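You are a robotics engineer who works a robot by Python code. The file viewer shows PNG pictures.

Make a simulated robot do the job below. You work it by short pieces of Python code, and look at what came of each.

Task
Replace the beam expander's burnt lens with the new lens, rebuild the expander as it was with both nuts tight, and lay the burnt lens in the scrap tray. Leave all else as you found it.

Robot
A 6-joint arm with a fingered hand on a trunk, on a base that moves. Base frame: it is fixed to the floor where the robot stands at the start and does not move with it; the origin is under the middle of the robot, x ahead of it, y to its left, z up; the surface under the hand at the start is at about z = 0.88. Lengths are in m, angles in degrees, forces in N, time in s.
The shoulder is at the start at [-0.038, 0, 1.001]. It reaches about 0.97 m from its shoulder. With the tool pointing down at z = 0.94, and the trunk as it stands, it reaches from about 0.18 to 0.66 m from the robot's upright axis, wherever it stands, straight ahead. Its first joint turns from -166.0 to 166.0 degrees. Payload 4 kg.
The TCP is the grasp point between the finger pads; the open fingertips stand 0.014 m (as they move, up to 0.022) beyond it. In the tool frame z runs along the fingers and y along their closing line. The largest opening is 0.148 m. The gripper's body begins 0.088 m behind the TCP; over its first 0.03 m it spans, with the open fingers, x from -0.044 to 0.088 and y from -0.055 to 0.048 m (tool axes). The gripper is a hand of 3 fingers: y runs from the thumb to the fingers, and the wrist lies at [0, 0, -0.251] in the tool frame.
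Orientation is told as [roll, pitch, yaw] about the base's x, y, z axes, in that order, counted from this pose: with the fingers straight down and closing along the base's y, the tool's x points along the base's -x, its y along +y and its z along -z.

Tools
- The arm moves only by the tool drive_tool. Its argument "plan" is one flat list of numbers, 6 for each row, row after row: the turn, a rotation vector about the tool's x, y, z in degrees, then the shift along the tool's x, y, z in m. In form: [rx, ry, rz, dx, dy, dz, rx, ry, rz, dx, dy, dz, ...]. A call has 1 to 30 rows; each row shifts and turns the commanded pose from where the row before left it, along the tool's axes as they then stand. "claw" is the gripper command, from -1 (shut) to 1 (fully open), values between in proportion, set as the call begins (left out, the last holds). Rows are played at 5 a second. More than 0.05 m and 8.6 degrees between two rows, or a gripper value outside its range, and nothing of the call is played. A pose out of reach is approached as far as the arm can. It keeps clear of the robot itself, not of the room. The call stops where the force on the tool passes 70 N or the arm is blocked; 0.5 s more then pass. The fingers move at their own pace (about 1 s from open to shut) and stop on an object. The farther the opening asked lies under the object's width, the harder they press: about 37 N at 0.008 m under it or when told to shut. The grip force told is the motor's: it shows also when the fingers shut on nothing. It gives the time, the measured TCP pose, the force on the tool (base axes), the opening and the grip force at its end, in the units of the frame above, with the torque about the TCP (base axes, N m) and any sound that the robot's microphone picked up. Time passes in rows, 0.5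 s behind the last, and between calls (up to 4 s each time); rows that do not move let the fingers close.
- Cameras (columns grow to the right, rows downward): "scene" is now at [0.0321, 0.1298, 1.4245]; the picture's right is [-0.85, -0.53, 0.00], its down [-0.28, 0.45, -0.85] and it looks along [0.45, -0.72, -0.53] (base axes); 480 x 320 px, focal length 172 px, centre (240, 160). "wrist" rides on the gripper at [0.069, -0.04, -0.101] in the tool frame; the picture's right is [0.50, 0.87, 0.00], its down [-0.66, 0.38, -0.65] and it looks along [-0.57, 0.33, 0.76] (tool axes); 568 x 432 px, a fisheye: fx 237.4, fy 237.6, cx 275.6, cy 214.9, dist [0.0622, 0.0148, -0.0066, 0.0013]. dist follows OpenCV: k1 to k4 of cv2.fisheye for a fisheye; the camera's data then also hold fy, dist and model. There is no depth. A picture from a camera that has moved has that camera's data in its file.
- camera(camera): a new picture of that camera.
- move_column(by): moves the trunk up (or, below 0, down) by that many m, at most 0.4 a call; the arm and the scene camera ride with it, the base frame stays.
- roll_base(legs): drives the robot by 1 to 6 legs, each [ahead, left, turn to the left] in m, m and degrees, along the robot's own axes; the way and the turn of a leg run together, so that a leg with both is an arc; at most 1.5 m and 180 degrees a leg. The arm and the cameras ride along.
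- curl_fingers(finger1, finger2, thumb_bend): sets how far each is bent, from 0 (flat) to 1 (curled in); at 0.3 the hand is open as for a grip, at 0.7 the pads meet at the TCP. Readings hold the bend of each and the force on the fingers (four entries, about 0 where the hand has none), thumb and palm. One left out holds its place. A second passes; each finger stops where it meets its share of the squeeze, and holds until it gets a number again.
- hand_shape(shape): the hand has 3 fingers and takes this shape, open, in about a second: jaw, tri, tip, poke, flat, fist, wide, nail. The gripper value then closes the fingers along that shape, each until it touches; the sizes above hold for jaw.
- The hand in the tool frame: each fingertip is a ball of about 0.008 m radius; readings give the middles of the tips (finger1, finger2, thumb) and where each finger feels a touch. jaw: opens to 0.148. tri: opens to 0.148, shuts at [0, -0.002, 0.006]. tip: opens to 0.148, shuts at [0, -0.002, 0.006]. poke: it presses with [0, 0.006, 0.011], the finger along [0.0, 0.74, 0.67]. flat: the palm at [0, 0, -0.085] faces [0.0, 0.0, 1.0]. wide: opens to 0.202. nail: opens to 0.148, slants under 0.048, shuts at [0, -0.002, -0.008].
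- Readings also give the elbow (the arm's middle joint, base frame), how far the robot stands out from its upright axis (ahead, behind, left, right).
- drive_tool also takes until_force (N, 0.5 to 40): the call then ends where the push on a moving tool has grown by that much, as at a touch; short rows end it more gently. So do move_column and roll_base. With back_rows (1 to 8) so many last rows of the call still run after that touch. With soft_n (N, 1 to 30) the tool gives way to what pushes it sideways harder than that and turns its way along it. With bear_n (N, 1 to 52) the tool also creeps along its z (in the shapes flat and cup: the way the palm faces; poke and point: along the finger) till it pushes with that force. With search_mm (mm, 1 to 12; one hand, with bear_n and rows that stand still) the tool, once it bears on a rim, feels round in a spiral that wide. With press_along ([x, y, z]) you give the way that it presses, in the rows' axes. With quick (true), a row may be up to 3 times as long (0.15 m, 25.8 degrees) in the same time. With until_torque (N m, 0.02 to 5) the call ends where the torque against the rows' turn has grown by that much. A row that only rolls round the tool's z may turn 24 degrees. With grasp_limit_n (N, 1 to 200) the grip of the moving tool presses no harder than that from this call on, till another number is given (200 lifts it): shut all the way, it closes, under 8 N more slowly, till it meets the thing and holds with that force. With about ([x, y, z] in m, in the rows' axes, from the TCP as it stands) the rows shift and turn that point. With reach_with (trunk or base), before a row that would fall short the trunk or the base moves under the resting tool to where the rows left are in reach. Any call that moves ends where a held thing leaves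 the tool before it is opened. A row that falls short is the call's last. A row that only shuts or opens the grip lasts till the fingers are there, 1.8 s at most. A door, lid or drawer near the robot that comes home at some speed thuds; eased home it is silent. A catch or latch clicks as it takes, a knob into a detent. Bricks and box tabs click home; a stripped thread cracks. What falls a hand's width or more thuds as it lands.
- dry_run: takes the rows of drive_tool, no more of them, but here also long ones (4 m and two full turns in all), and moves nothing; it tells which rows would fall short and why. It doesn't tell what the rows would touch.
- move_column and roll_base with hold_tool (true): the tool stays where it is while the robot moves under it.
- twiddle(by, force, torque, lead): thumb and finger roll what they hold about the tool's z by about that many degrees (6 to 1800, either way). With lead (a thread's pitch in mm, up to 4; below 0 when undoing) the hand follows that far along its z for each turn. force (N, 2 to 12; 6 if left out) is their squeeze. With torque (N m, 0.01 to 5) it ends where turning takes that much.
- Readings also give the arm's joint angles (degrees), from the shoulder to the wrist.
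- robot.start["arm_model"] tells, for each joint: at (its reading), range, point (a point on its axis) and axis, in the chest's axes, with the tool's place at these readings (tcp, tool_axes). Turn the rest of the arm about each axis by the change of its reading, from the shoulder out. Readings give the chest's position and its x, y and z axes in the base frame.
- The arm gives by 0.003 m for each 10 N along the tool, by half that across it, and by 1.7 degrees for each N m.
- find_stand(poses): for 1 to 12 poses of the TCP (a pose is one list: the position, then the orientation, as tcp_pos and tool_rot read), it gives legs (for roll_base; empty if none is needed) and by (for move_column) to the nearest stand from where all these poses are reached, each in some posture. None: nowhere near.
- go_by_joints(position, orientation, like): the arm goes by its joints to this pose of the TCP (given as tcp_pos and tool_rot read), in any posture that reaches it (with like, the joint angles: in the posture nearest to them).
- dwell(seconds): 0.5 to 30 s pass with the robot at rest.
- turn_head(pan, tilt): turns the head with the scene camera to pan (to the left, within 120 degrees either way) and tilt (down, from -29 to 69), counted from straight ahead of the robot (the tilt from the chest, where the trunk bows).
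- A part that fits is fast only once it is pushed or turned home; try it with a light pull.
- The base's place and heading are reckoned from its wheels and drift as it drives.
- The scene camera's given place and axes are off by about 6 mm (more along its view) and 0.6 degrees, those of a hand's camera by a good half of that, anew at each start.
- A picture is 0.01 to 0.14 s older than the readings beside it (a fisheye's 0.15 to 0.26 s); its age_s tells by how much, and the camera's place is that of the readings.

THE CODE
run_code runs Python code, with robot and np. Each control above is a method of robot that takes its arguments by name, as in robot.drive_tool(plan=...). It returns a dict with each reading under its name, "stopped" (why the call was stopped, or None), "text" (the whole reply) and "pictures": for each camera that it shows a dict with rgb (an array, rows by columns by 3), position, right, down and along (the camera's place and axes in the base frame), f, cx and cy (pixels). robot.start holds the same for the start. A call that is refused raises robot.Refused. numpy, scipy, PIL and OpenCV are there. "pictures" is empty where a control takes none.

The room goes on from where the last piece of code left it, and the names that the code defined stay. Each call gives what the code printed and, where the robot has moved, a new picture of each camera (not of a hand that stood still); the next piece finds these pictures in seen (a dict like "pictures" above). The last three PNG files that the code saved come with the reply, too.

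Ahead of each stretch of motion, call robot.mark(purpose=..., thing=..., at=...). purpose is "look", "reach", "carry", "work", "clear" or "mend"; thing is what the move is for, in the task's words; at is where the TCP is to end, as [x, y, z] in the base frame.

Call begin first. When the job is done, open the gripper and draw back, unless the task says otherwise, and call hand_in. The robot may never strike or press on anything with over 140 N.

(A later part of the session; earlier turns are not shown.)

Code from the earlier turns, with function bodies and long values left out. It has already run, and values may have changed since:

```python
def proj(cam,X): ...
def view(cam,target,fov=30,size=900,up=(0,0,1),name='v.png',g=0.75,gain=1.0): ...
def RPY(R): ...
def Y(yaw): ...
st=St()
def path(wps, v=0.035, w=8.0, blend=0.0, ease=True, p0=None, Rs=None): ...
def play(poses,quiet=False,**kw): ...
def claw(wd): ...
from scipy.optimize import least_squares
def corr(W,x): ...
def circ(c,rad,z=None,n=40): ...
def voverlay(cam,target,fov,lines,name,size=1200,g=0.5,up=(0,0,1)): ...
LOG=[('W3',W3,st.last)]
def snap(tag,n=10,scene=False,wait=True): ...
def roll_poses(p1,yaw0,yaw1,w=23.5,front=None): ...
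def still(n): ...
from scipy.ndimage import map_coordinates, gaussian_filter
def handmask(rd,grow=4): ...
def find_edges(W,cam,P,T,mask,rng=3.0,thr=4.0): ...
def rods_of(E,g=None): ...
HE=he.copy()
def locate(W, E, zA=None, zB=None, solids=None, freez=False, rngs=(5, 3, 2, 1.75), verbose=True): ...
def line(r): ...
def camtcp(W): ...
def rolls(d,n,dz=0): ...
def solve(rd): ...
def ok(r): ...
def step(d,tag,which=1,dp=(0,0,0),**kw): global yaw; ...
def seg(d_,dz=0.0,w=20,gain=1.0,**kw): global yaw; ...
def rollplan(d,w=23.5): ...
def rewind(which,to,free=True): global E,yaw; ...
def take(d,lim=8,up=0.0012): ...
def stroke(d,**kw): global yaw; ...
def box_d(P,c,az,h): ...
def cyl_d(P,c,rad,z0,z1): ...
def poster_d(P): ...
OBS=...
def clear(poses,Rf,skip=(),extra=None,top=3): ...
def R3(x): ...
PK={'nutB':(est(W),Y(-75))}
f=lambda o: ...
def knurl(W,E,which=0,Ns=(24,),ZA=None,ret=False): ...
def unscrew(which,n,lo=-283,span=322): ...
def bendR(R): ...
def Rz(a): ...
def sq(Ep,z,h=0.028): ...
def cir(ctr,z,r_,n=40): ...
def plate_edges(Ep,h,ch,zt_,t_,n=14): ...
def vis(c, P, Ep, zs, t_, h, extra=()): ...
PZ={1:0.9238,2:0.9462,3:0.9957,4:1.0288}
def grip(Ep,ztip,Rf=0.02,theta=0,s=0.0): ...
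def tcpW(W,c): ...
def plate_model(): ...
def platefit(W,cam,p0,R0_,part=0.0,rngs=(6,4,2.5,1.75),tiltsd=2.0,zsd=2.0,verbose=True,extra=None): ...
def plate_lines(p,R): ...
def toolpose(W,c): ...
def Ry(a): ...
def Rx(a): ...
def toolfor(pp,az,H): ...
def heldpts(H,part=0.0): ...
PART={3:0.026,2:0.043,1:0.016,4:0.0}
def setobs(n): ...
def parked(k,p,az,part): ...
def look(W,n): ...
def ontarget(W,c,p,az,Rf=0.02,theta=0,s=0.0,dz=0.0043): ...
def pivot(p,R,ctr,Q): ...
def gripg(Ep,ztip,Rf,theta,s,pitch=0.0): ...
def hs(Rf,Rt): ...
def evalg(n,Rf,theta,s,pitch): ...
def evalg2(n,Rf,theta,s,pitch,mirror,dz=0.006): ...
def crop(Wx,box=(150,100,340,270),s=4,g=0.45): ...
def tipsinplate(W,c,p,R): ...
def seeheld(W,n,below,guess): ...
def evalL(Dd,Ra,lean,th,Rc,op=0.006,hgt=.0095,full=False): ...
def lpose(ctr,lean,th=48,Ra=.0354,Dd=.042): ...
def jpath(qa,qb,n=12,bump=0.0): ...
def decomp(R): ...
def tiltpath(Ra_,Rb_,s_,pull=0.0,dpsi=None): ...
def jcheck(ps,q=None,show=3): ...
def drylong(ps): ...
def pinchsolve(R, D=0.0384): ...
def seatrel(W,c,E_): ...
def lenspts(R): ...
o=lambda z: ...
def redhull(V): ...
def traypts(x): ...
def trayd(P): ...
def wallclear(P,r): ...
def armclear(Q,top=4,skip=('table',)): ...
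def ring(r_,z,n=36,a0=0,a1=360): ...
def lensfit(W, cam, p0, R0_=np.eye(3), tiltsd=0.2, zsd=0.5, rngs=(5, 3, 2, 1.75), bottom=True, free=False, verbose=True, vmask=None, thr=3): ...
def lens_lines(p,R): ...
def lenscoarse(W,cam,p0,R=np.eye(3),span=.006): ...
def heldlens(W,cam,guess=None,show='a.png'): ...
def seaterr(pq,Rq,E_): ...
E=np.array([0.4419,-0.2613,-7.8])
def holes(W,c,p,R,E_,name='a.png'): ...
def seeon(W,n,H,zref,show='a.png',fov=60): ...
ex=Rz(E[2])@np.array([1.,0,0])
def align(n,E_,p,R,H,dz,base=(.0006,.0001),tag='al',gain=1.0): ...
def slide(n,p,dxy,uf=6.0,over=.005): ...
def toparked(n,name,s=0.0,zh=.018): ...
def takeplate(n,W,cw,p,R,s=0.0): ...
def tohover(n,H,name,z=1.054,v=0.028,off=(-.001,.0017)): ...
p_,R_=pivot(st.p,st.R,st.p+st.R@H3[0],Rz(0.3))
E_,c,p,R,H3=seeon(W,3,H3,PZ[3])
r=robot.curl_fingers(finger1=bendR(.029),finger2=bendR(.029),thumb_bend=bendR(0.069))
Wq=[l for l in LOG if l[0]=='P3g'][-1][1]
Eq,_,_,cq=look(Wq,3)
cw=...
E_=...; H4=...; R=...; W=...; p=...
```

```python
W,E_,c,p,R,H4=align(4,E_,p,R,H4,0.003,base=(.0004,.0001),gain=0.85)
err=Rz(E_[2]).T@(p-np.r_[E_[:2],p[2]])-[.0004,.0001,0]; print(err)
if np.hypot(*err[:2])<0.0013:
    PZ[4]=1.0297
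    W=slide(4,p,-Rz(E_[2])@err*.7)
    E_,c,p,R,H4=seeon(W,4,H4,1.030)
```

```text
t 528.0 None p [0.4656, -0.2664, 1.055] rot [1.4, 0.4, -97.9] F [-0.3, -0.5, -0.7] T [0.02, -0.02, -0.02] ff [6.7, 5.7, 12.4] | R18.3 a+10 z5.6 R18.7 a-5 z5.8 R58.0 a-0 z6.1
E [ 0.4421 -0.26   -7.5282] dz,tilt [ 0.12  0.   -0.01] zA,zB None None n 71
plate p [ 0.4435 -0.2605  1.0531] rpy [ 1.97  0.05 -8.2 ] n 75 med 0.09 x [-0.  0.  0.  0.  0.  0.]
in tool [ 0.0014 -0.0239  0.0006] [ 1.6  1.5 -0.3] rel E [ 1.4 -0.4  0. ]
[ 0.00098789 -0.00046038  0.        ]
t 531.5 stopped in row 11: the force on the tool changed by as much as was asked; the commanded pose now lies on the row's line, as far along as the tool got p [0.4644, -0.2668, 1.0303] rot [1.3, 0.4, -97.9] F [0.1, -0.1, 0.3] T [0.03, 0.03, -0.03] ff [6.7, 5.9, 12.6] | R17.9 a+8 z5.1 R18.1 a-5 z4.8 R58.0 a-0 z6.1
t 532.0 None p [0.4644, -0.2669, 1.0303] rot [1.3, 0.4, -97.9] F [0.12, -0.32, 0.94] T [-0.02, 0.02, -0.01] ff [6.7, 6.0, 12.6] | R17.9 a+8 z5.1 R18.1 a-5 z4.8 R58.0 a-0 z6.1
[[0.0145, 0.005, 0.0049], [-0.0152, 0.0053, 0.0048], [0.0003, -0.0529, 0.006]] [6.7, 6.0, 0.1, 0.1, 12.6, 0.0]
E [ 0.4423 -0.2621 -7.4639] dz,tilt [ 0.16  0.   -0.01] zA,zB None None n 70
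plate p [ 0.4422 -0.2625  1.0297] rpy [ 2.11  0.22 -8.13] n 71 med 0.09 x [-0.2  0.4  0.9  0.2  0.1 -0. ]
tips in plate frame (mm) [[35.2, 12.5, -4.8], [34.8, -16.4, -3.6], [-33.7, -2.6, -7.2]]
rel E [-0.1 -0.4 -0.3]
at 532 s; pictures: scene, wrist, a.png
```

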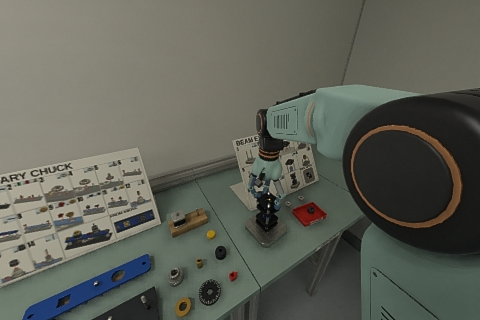

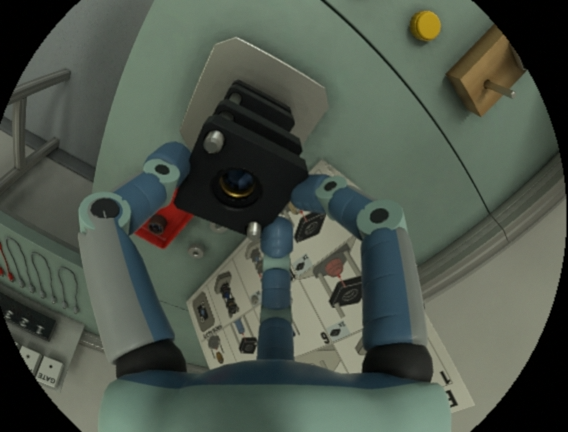

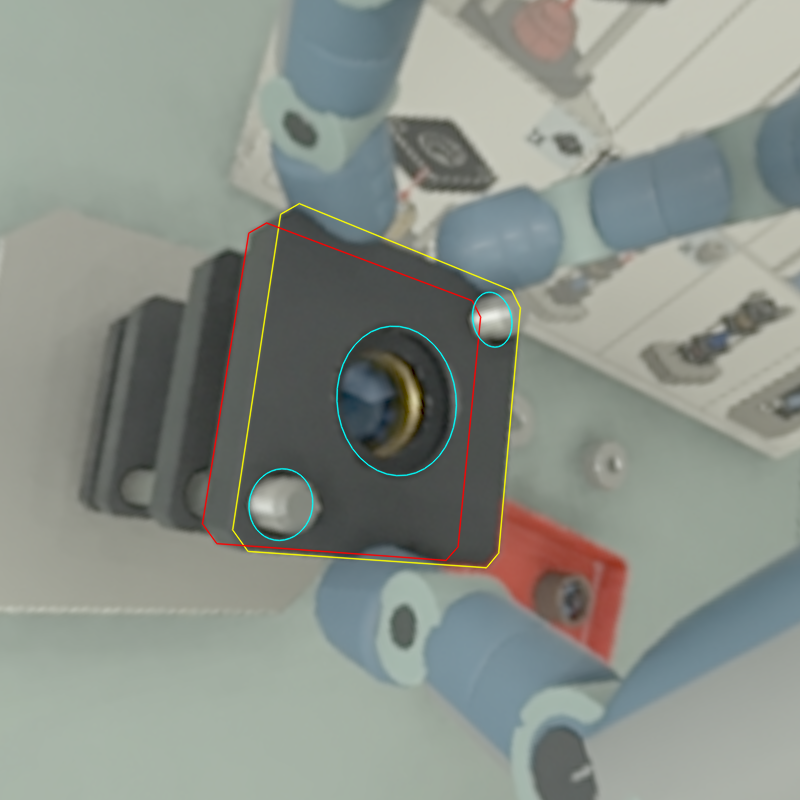

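```python
robot.mark(purpose='clear',thing='top plate of the beam expander',at=list(st.p+[0,0,0.04]))
r=robot.hand_shape(shape='tip'); st.last=r; line(r)
W=snap('P4f',10); line(st.last); E_,c,p,R,_=seeon(W,4,H4,1.030,show='b.png')
Wq=[l for l in LOG if l[0]=='P4g'][-1][1]; Eq,_,_,cq=look(Wq,4); print('before taking apart:'); _=platefit(Wq,cq,np.r_[Eq[:2],1.029],Rz(Eq[2]),tiltsd=2,rngs=(4,3,2,1.75))
PZ[4]=1.029; setobs(4); OBS.pop('P4',None)
pB=np.array(PK['nutB'][0]); YN=-75
wps=[(st.p+[0,0,.035],st.R),(st.p+[-.01,-.09,.035],Y(-90)),(pB+[0,.01,.08],Y(YN)),(pB+[0,0,.024],Y(YN))]
ps=path(wps,v=0.03,w=7,blend=0.7); print(len(ps)); clear(ps[1:6],R3(.06),top=3); clear(ps[6:],R3(.026),top=4)
robot.mark(purpose='reach',thing='far nut of the beam expander',at=list(pB))
r=play(ps[:2],quiet=True) if False else None
```

```text
t 532.9 None p [0.4644, -0.2669, 1.03] rot [1.4, 0.4, -97.9] F [0.4, 0.6, -0.9] T [0.01, 0.03, 0.0] ff [0.0, 0.1, 0.0] | R51.0 a+1 z7.6 R52.4 a-2 z8.6 R79.7 a+0 z6.0
t 533.5 None p [0.4645, -0.2669, 1.0301] rot [1.4, 0.4, -97.9] F [0.19, -0.22, 0.04] T [-0.03, 0.02, -0.03] ff [0.0, 0.0, 0.0] | R82.1 a-0 z6.0 R81.0 a-0 z6.1 R84.3 a+0 z6.0
E [ 0.4423 -0.2622 -7.4644] dz,tilt [ 0.07  0.01 -0.01] zA,zB None None n 72
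plate p [ 0.442  -0.2624  1.0294] rpy [ 1.73  0.45 -7.86] n 107 med 0.12 x [-0.3  0.2 -0.  -0.4  0.3  0.3]
tips in plate frame (mm) [[65.2, 69.4, -5.9], [65.5, -71.8, -2.5], [-59.6, -2.0, -8.1]]
rel E [-0.3 -0.3 -0.6]
E [ 0.4417 -0.2619 -7.6192] dz,tilt [-0.38  0.02 -0.  ] zA,zB None None n 68
before taking apart:
plate p [ 0.4424 -0.2618  1.0299] rpy [ 1.58  0.45 -7.79] n 97 med 0.14 x [ 0.7  0.1  0.9  1.6  0.2 -0.2]
13
clearance: [('stack', 19.6, 0, 'th'), ('rodB', 24.8, 3, 'f1'), ('part', 28.7, 0, 'th')]
clearance: [('nuts', 15.0, 6, 'f2'), ('tray', 16.4, 6, 'th'), ('table', 23.6, 6, 'f1'), ('poster', 32.7, 6, 'f2')]
at 534 s; pictures: scene, wrist, b.png
```

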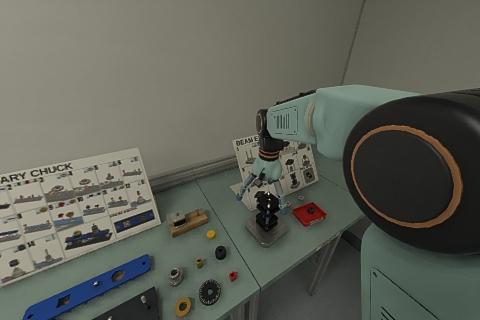

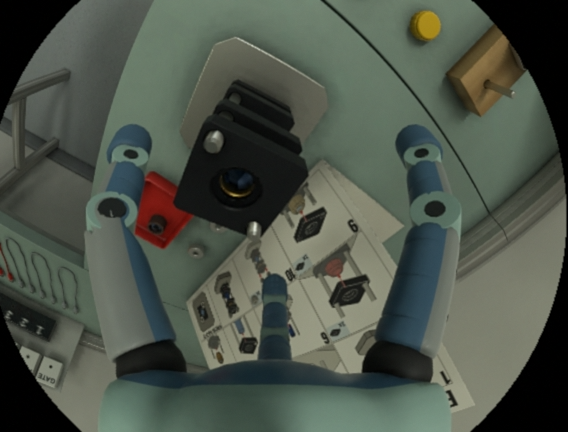

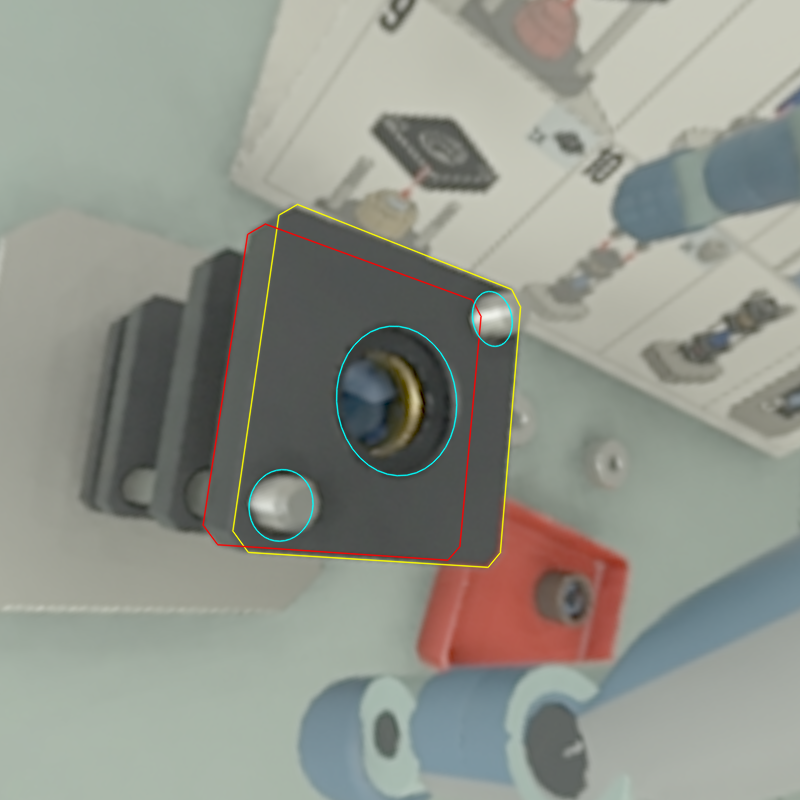

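```python
r=play([(st.p+[0,0,.012],st.R),(st.p+[0,0,.032],st.R)],quiet=True)
wps=[(st.p+[-.01,-.09,.006],Y(-90)),(pB+[0,.01,.08],Y(YN)),(pB+[0,0,.024],Y(YN))]
if not r['stopped']:
    r=play(path(wps,v=0.03,w=7,blend=0.7),claw=claw(0.036),grasp_limit_n=8); yaw=YN
    W=snap('nB',10); line(st.last)
NG=dict(ro=.01255,ri=.0043,h=.014)
def nutfit(W,cam,p0,R=np.eye(3),span=.005,zsd=.7,verbose=True):
    im=gaussian_filter(W['rgb'].mean(2).astype(float),.6); mk=handmask(W['rd'],grow=0); best=(-1e9,None)
    rs=[ring(r_,0,40)[0]@R.T for r_ in(.0028,.006,.011,.014)]
    def sm(P):
        q=proj(cam,P); v=map_coordinates(im,[q[:,1],q[:,0]],order=1); k=~mk[np.clip(q[:,1].round().astype(int),0,431),np.clip(q[:,0].round().astype(int),0,567)]; return v[k].mean() if k.any() else 0
    for dx in np.arange(-span,span+1e-6,.0005):
        for dy in np.arange(-span,span+1e-6,.0005):
            p=p0+[dx,dy,0]; v=[sm(r_+p) for r_ in rs]; s=v[1]+v[2]-v[0]-v[3]
            if s>best[0]: best=(s,p)
    p0=best[1]; x=np.zeros(3); mk=handmask(W['rd'],grow=1)
    P=np.r_[ring(NG['ro']-.0002,0,48)[0],ring(NG['ri'],0,20)[0]]@R.T; T=np.r_[ring(1,0,48)[1],ring(1,0,20)[1]]@R.T
    for rng in(2,1.75):
        q,n=find_edges(W,cam,P+p0+x/1e3,T,mk,rng,thr=3); k=~np.isnan(q[:,0])
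        def res(x):
            e=((proj(cam,P[k]+p0+x/1e3)-q[k])*n[k]).sum(1); return np.r_[np.sign(e)*np.sqrt(np.log1p((e/.4)**2))*.5,x[:2]/10,x[2]/zsd]
        x=least_squares(res,x).x
    p=p0+x/1e3
    if verbose: print('nut top',np.round(p,4),'n',k.sum(),'x',np.round(x,1))
    return p
def nut_lines(p,R=np.eye(3)): return [circ([0,0],NG['ro'],0)@R.T+p,(circ([0,0],NG['ri'],0)@R.T+p,(255,0,0)),(circ([0,0],NG['ro'],-NG['h'])@R.T+p,(0,255,255))]
cw=corr(W,HE); pn=nutfit(W,cw,np.r_[pB[:2],.8952]); a_,b_=toolpose(W,cw); print(np.round((pn-a_)*1e3,1))
voverlay(cw,pn,30,nut_lines(pn),'a.png',size=600,g=0.7)
```

```text
time=537.3 | stopped=None | tcp_pos=[0.4287, -0.4976, 0.9216] | tool_rot=[-0.3, -0.3, -74.7] | force=[0.3, 0.1, -0.1] | torque=[0.0, 0.02, -0.03] | width=0.0367 | gripper_force=0.0 | bend=[0.61, 0.61, 0.6] | finger forces=[0.0, 0.1, 0.0, 0.1, 0.0, 0.1] | fingertips=[[0.0223, 0.0136, 0.0056], [-0.0227, 0.0119, 0.0054], [0.0006, -0.0265, 0.0063]] | joint angles=[39.6, 28.7, 0.0, 75.9, 7.6, 66.6, -72.3]
   >> ["joints allow a turn about the tool's z of: [240.0, -100.0]"]
   cmd-meas mm [-2.1  0.6 -1. ] deg [ 0.37 -0.21 -0.3 ]
t 537.8 None p [0.4286, -0.4974, 0.922] rot [-0.3, -0.3, -74.7] F [-0.29, -0.26, -0.21] T [0.02, 0.03, -0.03] ff [0.1, 0.0, 0.0] | R26.1 a+1 z5.6 R26.4 a+1 z6.0 R26.5 a+1 z6.3
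nut top [ 0.4277 -0.4962  0.8958] n 66 x [ 0.1 -0.2  0.6]
[ -2.2  -0.  -26.3]
at 538 s; pictures: scene, wrist, a.png
```

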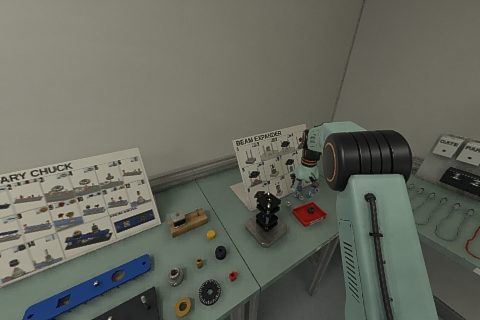

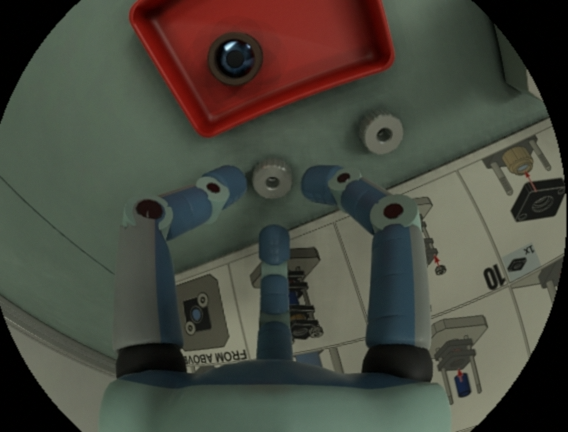

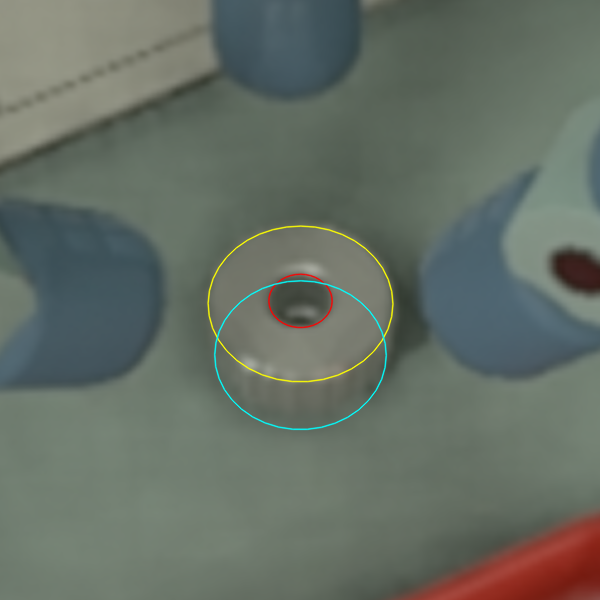

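```python
def picknut(pn,a_,tag):
    d=pn-a_+[0,0,.0008]; d[:2]*=.85
    r=play([(st.p+d*[a,a,b],st.R) for a,b in((.7,.2),(1,.55),(1,.85),(1,1))],quiet=True,until_force=3); line(r)
    r=play(still(3),quiet=True,claw=claw(0.016),grasp_limit_n=8); line(r)
    W=snap(tag,10); line(st.last); cw=corr(W,HE); a_,b_=toolpose(W,cw); p=nutfit(W,cw,np.r_[a_[:2],.8955],span=.003); print('nut in tool',np.round(b_.T@(p-a_)*1e3,1))
    voverlay(cw,p,30,nut_lines(p),'a.png',size=600,g=0.7); return b_.T@(p-a_)
HN=picknut(pn,a_,'nBc')
```

```text
t 539.2 None p [0.4268, -0.4991, 0.8963] rot [-0.3, -0.3, -74.7] F [0.1, -0.3, -0.2] T [0.0, 0.01, -0.02] ff [0.0, 0.0, 0.1] | R26.1 a+1 z5.6 R26.4 a+1 z6.0 R26.5 a+1 z6.3
t 540.4 None p [0.4267, -0.4991, 0.8965] rot [-0.3, -0.3, -74.7] F [0.02, 0.13, 0.29] T [-0.01, -0.02, 0.02] ff [5.5, 4.1, 5.4] | R18.7 a+2 z5.7 R17.7 a+1 z5.1 R17.8 a-1 z5.6
t 541.0 None p [0.4267, -0.4991, 0.8965] rot [-0.3, -0.3, -74.7] F [-0.05, 0.15, -0.12] T [-0.04, 0.02, 0.05] ff [5.6, 4.2, 5.4] | R18.7 a+2 z5.7 R17.7 a+1 z5.1 R17.8 a-1 z5.6
nut top [ 0.428  -0.4966  0.8961] n 34 x [-0.2  0.1  0.6]
nut in tool [ 0.7 -0.  -0. ]
at 541 s; pictures: scene, wrist, a.png
```

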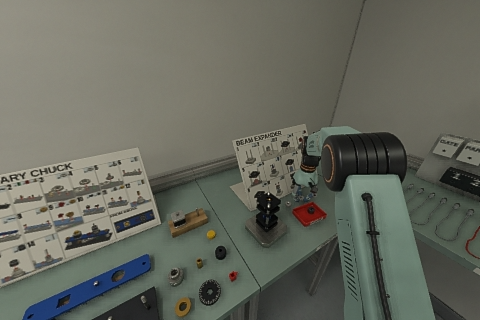

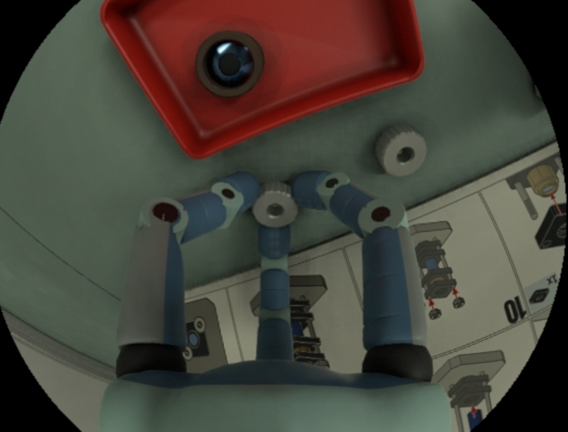

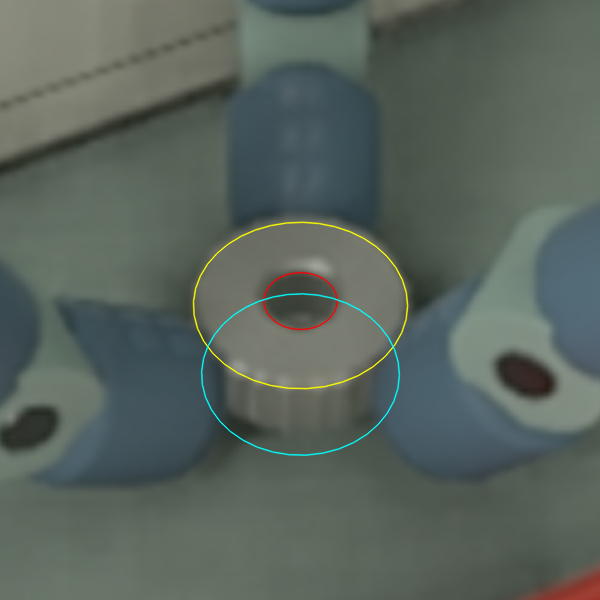

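```python
import inspect
A,B=rods_of(E); print(A,B)
wps=[(st.p+[0,0,.035],Y(-75)),(np.r_[B+[-0.012,-0.06],1.072],Y(20)),(np.r_[B,1.068],Y(39))]
ps=path(wps,v=0.03,w=8,blend=1.2)
print(len(ps))
nutx=(np.array([[0,0,.007]]),np.array([.0145]))
clear(ps[2:],R3(.0185),extra=nutx,top=6)
for p,R in ps: print(np.round(p,3),np.round(RPY(R),0))
```

```text
[ 0.42408427 -0.23782865] [ 0.45971573 -0.28477135]
17
clearance: [('rodB', 8.5, 14, 'held'), ('stack', 17.5, 14, 'held'), ('part', 21.3, 14, 'held'), ('nuts', 27.6, 0, 'held'), ('tray', 37.3, 0, 'th'), ('table', 40.5, 0, 'held')]
[ 0.425 -0.497  0.91 ] [  0.   0. -75.]
[ 0.426 -0.491  0.93 ] [  0.   0. -73.]
[ 0.427 -0.481  0.945] [  0.   0. -65.]
[ 0.429 -0.469  0.956] [  0.   0. -57.]
[ 0.431 -0.456  0.968] [  0.   0. -50.]
[ 0.433 -0.444  0.98 ] [  0.   0. -42.]
[ 0.435 -0.432  0.991] [  0.   0. -34.]
[ 0.436 -0.419  1.003] [  0.   0. -27.]
[ 0.438 -0.407  1.014] [  0.   0. -19.]
[ 0.44  -0.395  1.026] [  0.   0. -11.]
[ 0.442 -0.382  1.037] [ 0.  0. -3.]
[ 0.444 -0.37   1.049] [0. 0. 4.]
[ 0.446 -0.357  1.06 ] [ 0.  0. 12.]
[ 0.449 -0.341  1.067] [ 0.  0. 20.]
[ 0.453 -0.321  1.07 ] [ 0.  0. 27.]
[ 0.457 -0.297  1.069] [ 0.  0. 35.]
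[ 0.46  -0.285  1.068] [ 0.  0. 39.]
at 541 s; pictures: none, as the robot has not moved
```

```python
robot.mark(purpose='carry',thing='nut',at=[float(B[0]),float(B[1]),1.05])
wps=[(st.p+[0,0,.035],Y(-75)),(np.r_[B+[-0.010,-0.05],1.074],Y(22)),(np.r_[B,1.066],Y(39))]
ps=path(wps,v=0.03,w=8,blend=1.2)
ps=[(st.p+[0,0,.005],st.R)]+ps+[(np.r_[B,1.060],Y(39))]
Q=jcheck(ps); armclear(Q); drylong(ps)
r=play(ps); yaw=39; line(r)
if not r['stopped']:
    W=snap('nB_hover',12); line(st.last)
    E_,a,b,c=look(W,4); a_,b_=toolpose(W,c)
    p=nutfit(W,c,a_+b_@HN,span=.002); print('tool',np.round(a_,4),'nut in tool',np.round(b_.T@(p-a_)*1e3,1),'rod B',np.round(rods_of(E_)[1],4),'rod - nut',np.round((rods_of(E_)[1]-p[:2])*1e3,1))
    Bq=rods_of(E_)[1]
    voverlay(c,p-[0,0,.01],45,nut_lines(p)+[(circ(Bq,.004,z),(0,255,0)) for z in(1.029,1.031)]+[(circ(Bq,.002,1.037),(0,255,0))],'a.png',size=900,g=0.6)
```

```text
max joint step [3. 2. 0. 2. 0. 2. 7.] min|j5| 64 max err 0.0 end [  21.    3.    0.   90.    4.   76. -165.] max j3 90
arm clearance: [('poster', 110, 0, 3), ('tray', 142, 0, 3), ('nuts', 143, 0, 3), ('rodB', 152, 8, 3)]
every row is in reach
time=545.0 | stopped=None | tcp_pos=[0.46, -0.2842, 1.0634] | tool_rot=[-0.3, -0.1, 39.2] | force=[-0.3, -0.2, -0.6] | torque=[-0.01, 0.01, 0.0] | width=0.0222 | gripper_force=5.2 | bend=[0.64, 0.64, 0.64] | finger forces=[5.4, 3.6, 0.0, 0.0, 5.6, 0.0] | fingertips=[[0.0172, 0.01, 0.0048], [-0.0161, 0.0089, 0.0064], [-0.0002, -0.0178, 0.0056]] | joint angles=[20.6, 2.7, 0.0, 90.1, 4.1, 76.3, -165.5]
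   >> ['touch: [[0.0116, 0.0061, 0.0058], [-0.0108, 0.0068, 0.0056], [-0.0001, -0.0115, 0.0059]]', "joints allow a turn about the tool's z of: [330.0, 0.0]"]
   cmd-meas mm [-0.3 -0.6 -3.4] deg [ 0.17  0.27 -0.2 ]
t 545.0 None p [0.46, -0.2842, 1.0634] rot [-0.3, -0.1, 39.2] F [-0.3, -0.2, -0.6] T [-0.01, 0.01, 0.0] ff [5.4, 3.6, 5.6] | R19.9 a+0 z4.8 R18.4 a+1 z6.4 R17.8 a-1 z5.6
t 545.5 None p [0.4601, -0.2844, 1.0634] rot [-0.3, -0.2, 39.2] F [-0.08, 0.15, -0.08] T [-0.02, 0.0, 0.03] ff [5.3, 3.5, 5.6] | R19.9 a+0 z4.8 R18.4 a+1 z6.4 R17.8 a-1 z5.6
E [ 0.4412 -0.2608 -7.9458] dz,tilt [ 0.65  0.03 -0.  ] zA,zB None None n 79
nut top [ 0.4604 -0.2824  1.063 ] n 36 x [0.1 0.  0.1]
tool [ 0.4603 -0.283   1.0629] nut in tool [-0.4  0.4 -0.1] rod B [ 0.4589 -0.2843] rod - nut [-1.4 -1.9]
at 546 s; pictures: scene, wrist, a.png
```

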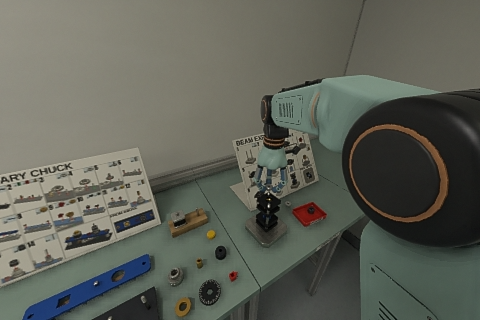

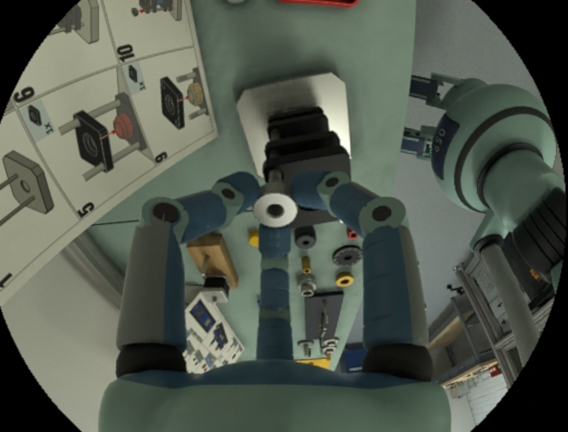

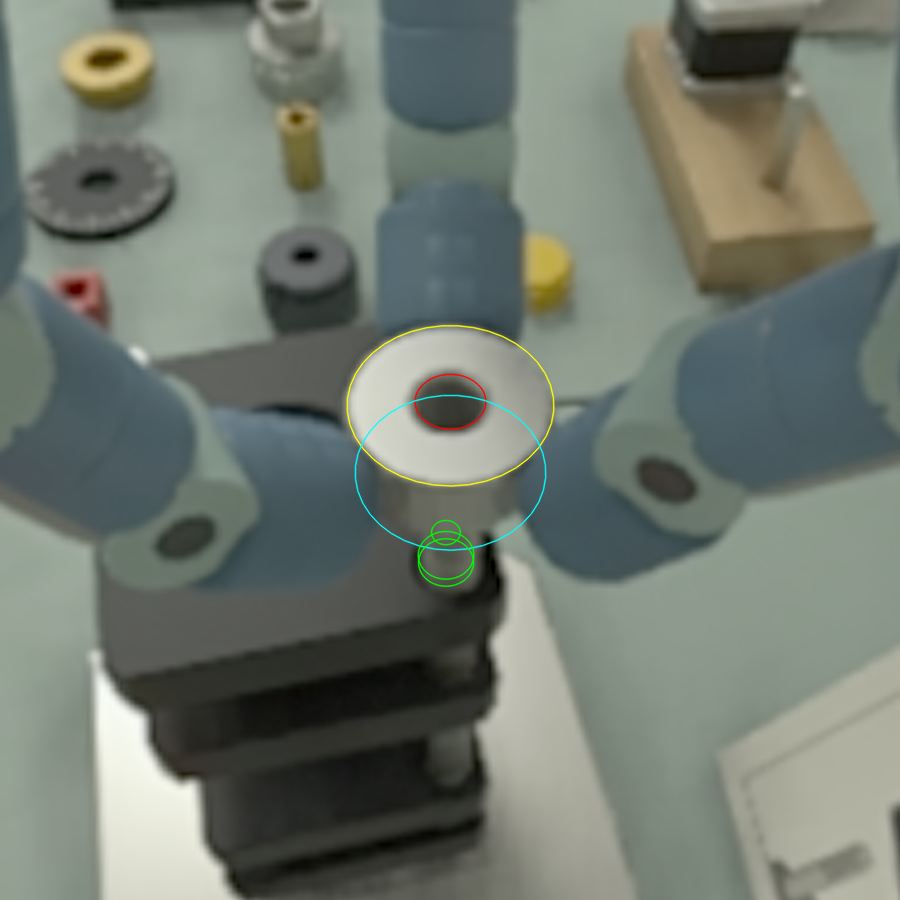

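```python
Rz_=Rz(E_[2])
pp,Rp=platefit(W,c,np.r_[E_[:2],PZ[4]],Rz(E_[2]),part=PART[4],tiltsd=1,zsd=1.0)
print('plate hole B',np.round(pp+Rp@Rz(-E_[2])@np.r_[Bq-E_[:2],0],4))
voverlay(c,np.r_[Bq,1.035],22,[(circ(Bq,.004,z),(0,255,0)) for z in(1.029,)]+[(circ(Bq,.002,1.037),(0,255,0))]+plate_lines(pp,Rp),'a.png',size=900,g=0.45)
view(c,np.r_[Bq,1.035],22,900,name='b.png',g=0.45)
```

```text
plate p [ 0.4409 -0.2617  1.0302] rpy [-0.26  0.09 -8.02] n 64 med 0.15 x [-0.3 -0.9  1.2 -0.2  0.1 -0.1]
plate hole B [ 0.4586 -0.2853  1.0303]
at 546 s; pictures: a.png, b.png
```

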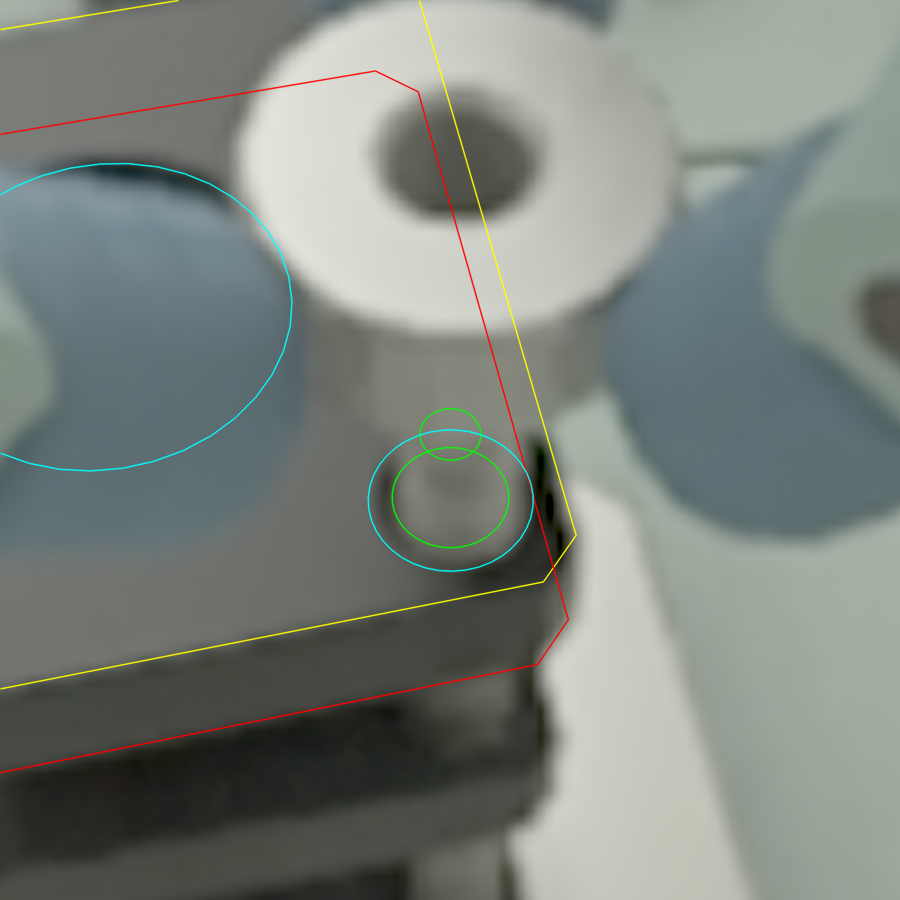

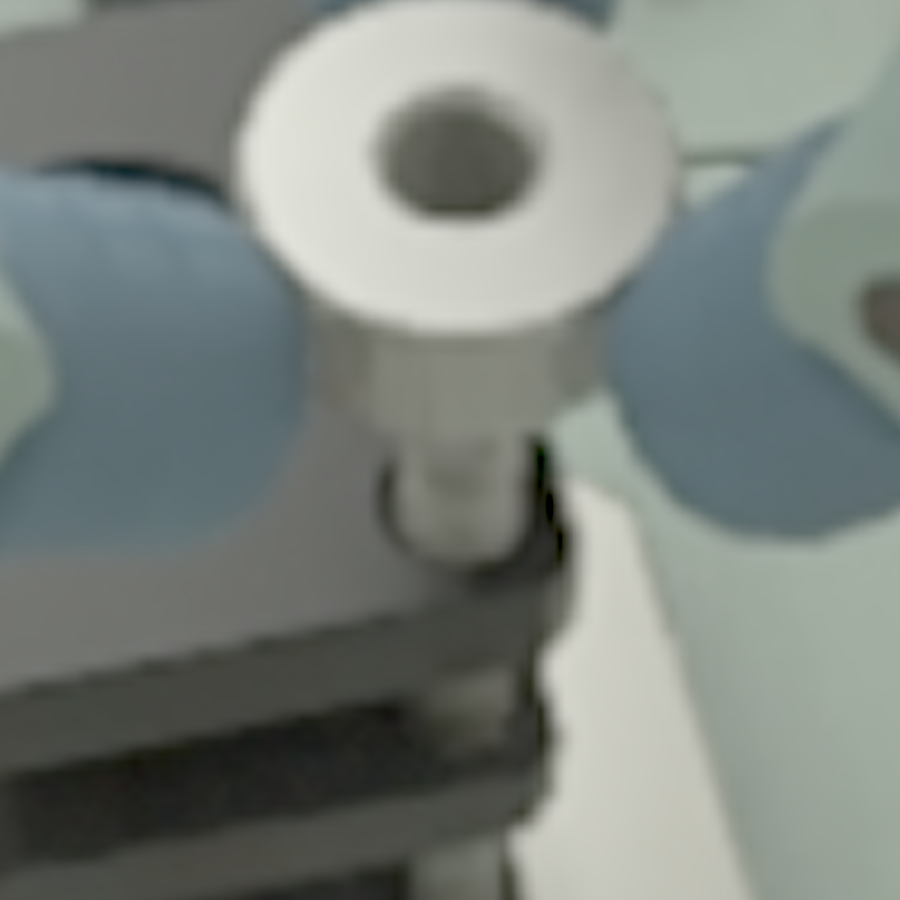

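```python
d=np.array([-0.0006,-0.0021,0])
p0=st.p.copy()
ps=[(p0+d*a+[0,0,-z],st.R) for a,z in((.6,.002),(1,.005),(1,.008),(1,.011),(1,.0135),(1,.016),(1,.018),(1,.020))]
r=play(ps,quiet=True,until_force=2.5); line(r)
W=snap('nB_on',12); line(st.last)
E_,a,b,c=look(W,4); a_,b_=toolpose(W,c)
p=nutfit(W,c,a_+b_@HN,span=.002); print('tool',np.round(a_,4),'nut in tool',np.round(b_.T@(p-a_)*1e3,1),'rod B',np.round(rods_of(E_)[1],4),'rod - nut',np.round((rods_of(E_)[1]-p[:2])*1e3,1))
view(c,p-[0,0,.008],30,900,name='a.png',g=0.5);
```

```text
t 547.3 stopped in row 6: the force on the tool changed by as much as was asked; the commanded pose now lies on the row's line, as far along as the tool got p [0.4602, -0.2871, 1.0464] rot [-0.3, -0.1, 39.1] F [-0.5, 0.4, 0.3] T [-0.02, 0.01, 0.0] ff [6.8, 5.4, 6.0] | R18.5 a+2 z6.3 R20.0 a+1 z6.0 R16.2 a+1 z5.9
t 547.8 None p [0.4605, -0.2874, 1.0463] rot [-0.3, -0.1, 39.1] F [-0.67, 1.33, -0.27] T [0.01, 0.02, -0.01] ff [5.8, 4.5, 4.7] | R18.5 a+2 z6.3 R20.0 a+1 z6.0 R17.2 a-2 z5.0
E [ 0.4422 -0.2605 -7.886 ] dz,tilt [ 0.4   0.02 -0.  ] zA,zB None None n 75
nut top [ 0.4608 -0.2839  1.0485] n 34 x [ 0.2  0.4 -0.1]
tool [ 0.4611 -0.2859  1.0486] nut in tool [-1.   1.7  0.1] rod B [ 0.46  -0.284] rod - nut [-0.8 -0.1]
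at 548 s; pictures: scene, wrist, a.png
```

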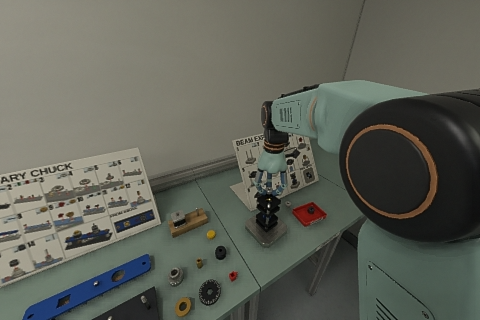

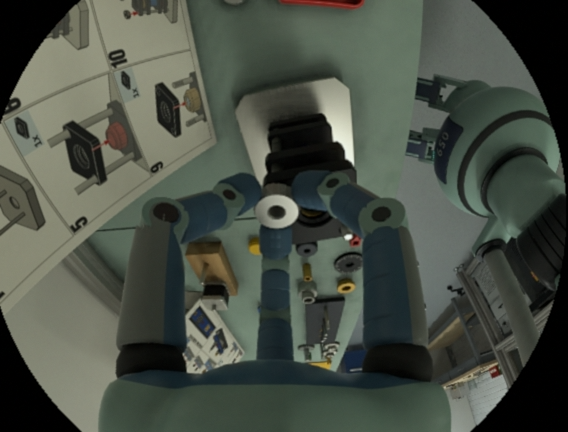

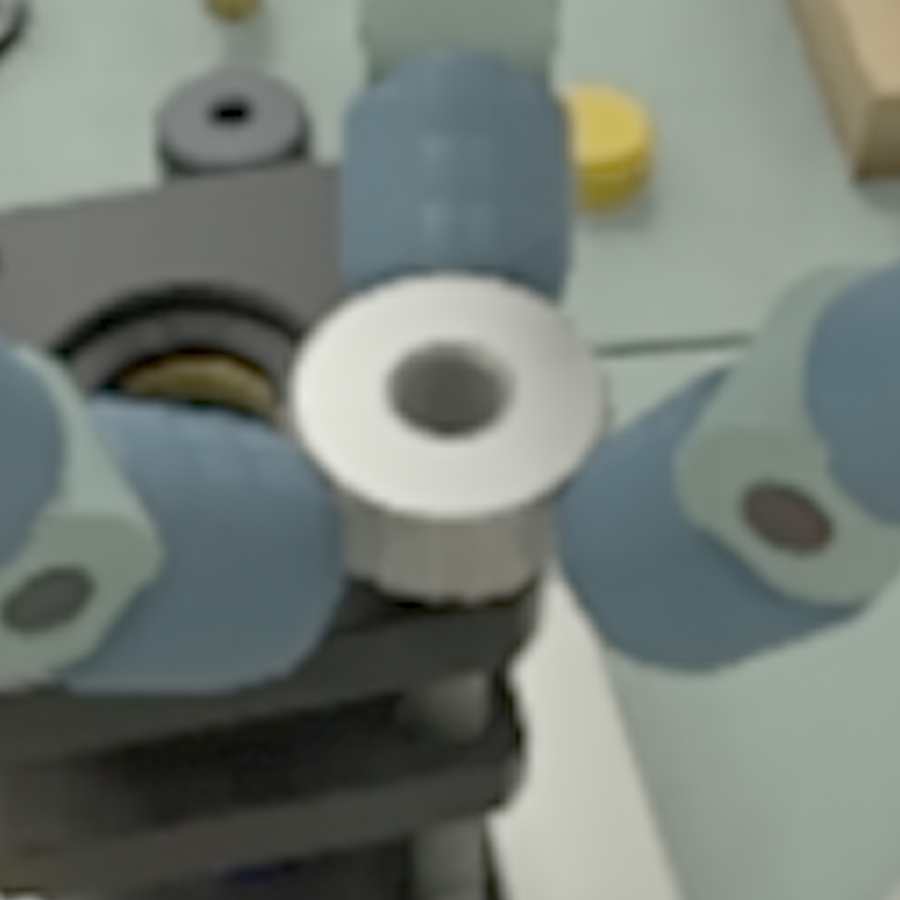

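```python
robot.mark(purpose='work',thing='nut',at=[float(B[0]),float(B[1]),1.044])
z0=st.last['tcp_pos'][2]
ps=roll_poses(st.p+[-0.0005,0.0014,0],39,-283,front=2)
r=play(ps,quiet=True,bear_n=2.5,until_torque=0.2); line(r)
yaw=-283 if not r['stopped'] else yaw
print(r['text'][:700])
W=snap('nB_s1',12); line(st.last)
E_,a,b,c=locate(W,E,None,1.0475,freez=(False,True)); a_,b_=toolpose(W,c); print('tool',np.round(a_,4))
p=nutfit(W,c,a_+b_@HN,span=.002,zsd=1.5); print('nut in tool',np.round(b_.T@(p-a_)*1e3,1),'rod - nut',np.round((rods_of(E_)[1]-p[:2])*1e3,1))
view(c,p-[0,0,.008],30,900,name='a.png',g=0.5);
```

```text
t 551.3 None p [0.4597, -0.2844, 1.0456] rot [0.0, 0.4, 77.1] F [0.3, -0.4, 2.9] T [-0.02, -0.02, 0.03] ff [7.7, 5.7, 7.3] | R18.5 a-1 z6.3 R17.9 a-1 z4.5 R18.3 a+2 z5.3
time: 551.3
tcp_pos: [0.4597, -0.2844, 1.0456]
tool_rot: [0.0, 0.4, 77.1]
force: [0.3, -0.4, 2.9]
torque: [-0.02, -0.02, 0.03]
width: 0.0228
gripper_force: 8.2
shape: tip
bend: [0.64, 0.65, 0.64]
finger forces: [7.7, 5.7, 0.1, 0.0, 7.3, 0.1]
fingertips: [[0.0161, 0.0091, 0.0063], [-0.0154, 0.0091, 0.0045], [0.0005, -0.0183, 0.0053]]
touch: [[0.0109, 0.0056, 0.0057], [-0.011, 0.0063, 0.004], [0.0009, -0.0137, 0.0047]]
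joint angles: [20.6, 3.3, 0.0, 92.0, 3.8, 74.0, 156.8]
elbow: [0.1821, -0.0834, 1.3559]
joints allow a turn about the tool's z of: [10.0, -320.0]
trunk travel left (down, up): [-0.15, 0.167]
robot x, y, heading: [0.0995, -0.0429, -14.7]
stands out: [0.473, 0.316, 0.367, 0.26]
ch
t 551.8 None p [0.4599, -0.2844, 1.0458] rot [-0.1, 0.4, 77.1] F [0.17, -0.11, 2.97] T [-0.03, -0.01, 0.02] ff [8.1, 5.9, 8.2] | R18.5 a-1 z6.3 R19.0 a-1 z5.8 R17.7 a+1 z6.5
E [ 0.4414 -0.2598 -7.4953] dz,tilt [ 0.52  0.03 -0.01] zA,zB None 1.0462 n 85
tool [ 0.4601 -0.2841  1.0468]
nut top [ 0.4595 -0.283   1.0469] n 36 x [-0.5  0.3  0. ]
nut in tool [-1.   0.9 -0.1] rod - nut [-0.1 -0.2]
at 552 s; pictures: scene, wrist, a.png
```

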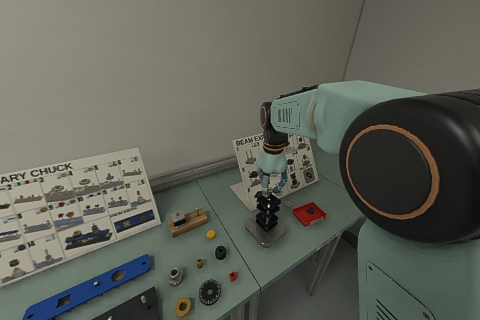

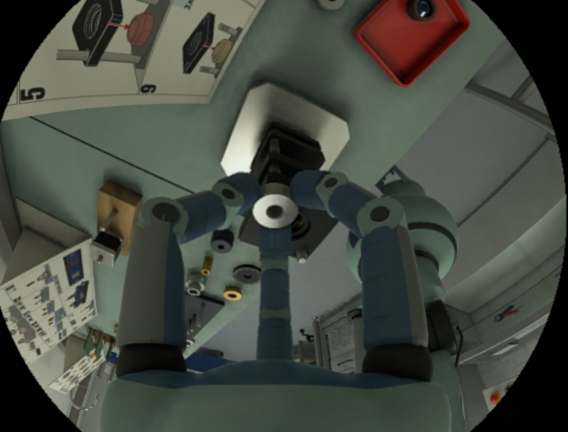

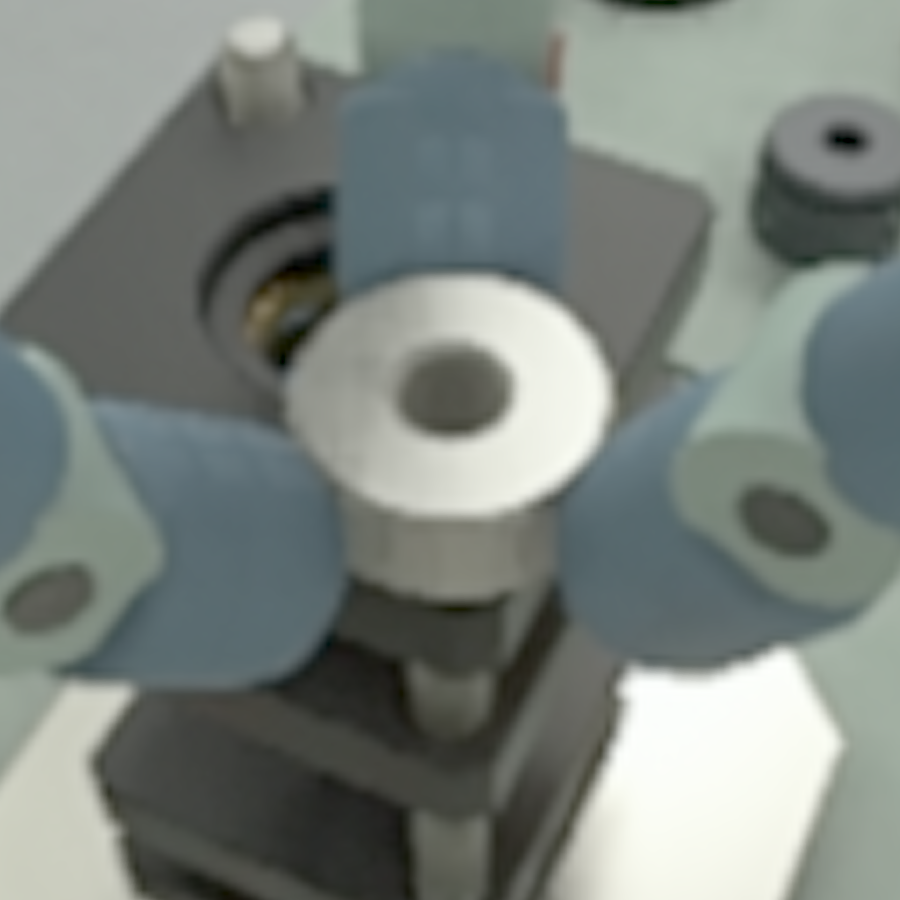

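```python
ZT={0:None,1:1.047}
d=rewind(1,39)
r=take(d)
if ok(r):
    r=stroke(-322,bear_n=2,until_torque=0.2); ZT[1]-=0.0011
    W=snap('nB_s2',10); line(st.last)
    E_,a,b,c=locate(W,E,None,ZT[1],freez=(False,True)); a_,b_=toolpose(W,c); print('tool',np.round(a_,4))
    view(c,np.r_[B,1.038],30,900,name='a.png',g=0.5);
```

```text
rewound: E [ 0.4427 -0.2603 -7.9187] z assumed 1.0470 seen 1.0476 d [-2.  -0.2  1. ] tcp [0.4616, -0.2841, 1.0459] ff 0.1
t 557.9 None p [0.4587, -0.2849, 1.0479] rot [0.1, 0.1, 39.3] F [0.66, 0.71, 0.51] T [0.01, -0.03, 0.01] ff [4.0, 4.8, 4.4] | R18.9 a-1 z5.2 R19.5 a+1 z6.1 R19.2 a-0 z5.1
t 561.3 None p [0.4591, -0.2861, 1.0464] rot [0.0, 0.1, 77.1] F [0.1, 0.3, 3.0] T [-0.01, -0.04, 0.0] ff [6.7, 8.0, 7.7] | R18.9 a-1 z5.2 R18.1 a+7 z5.7 R18.2 a-0 z5.6
t 561.8 None p [0.4592, -0.2861, 1.0464] rot [0.2, 0.2, 77.1] F [1.06, -0.15, 2.88] T [-0.01, -0.02, 0.02] ff [6.4, 8.1, 7.9] | R18.9 a-1 z5.2 R18.4 a+2 z6.2 R18.2 a-0 z5.6
E [ 0.4412 -0.2595 -7.6815] dz,tilt [0.49 0.03 0.01] zA,zB None 1.0453 n 88
tool [ 0.4588 -0.284   1.0467]
at 562 s; pictures: scene, wrist, a.png
```

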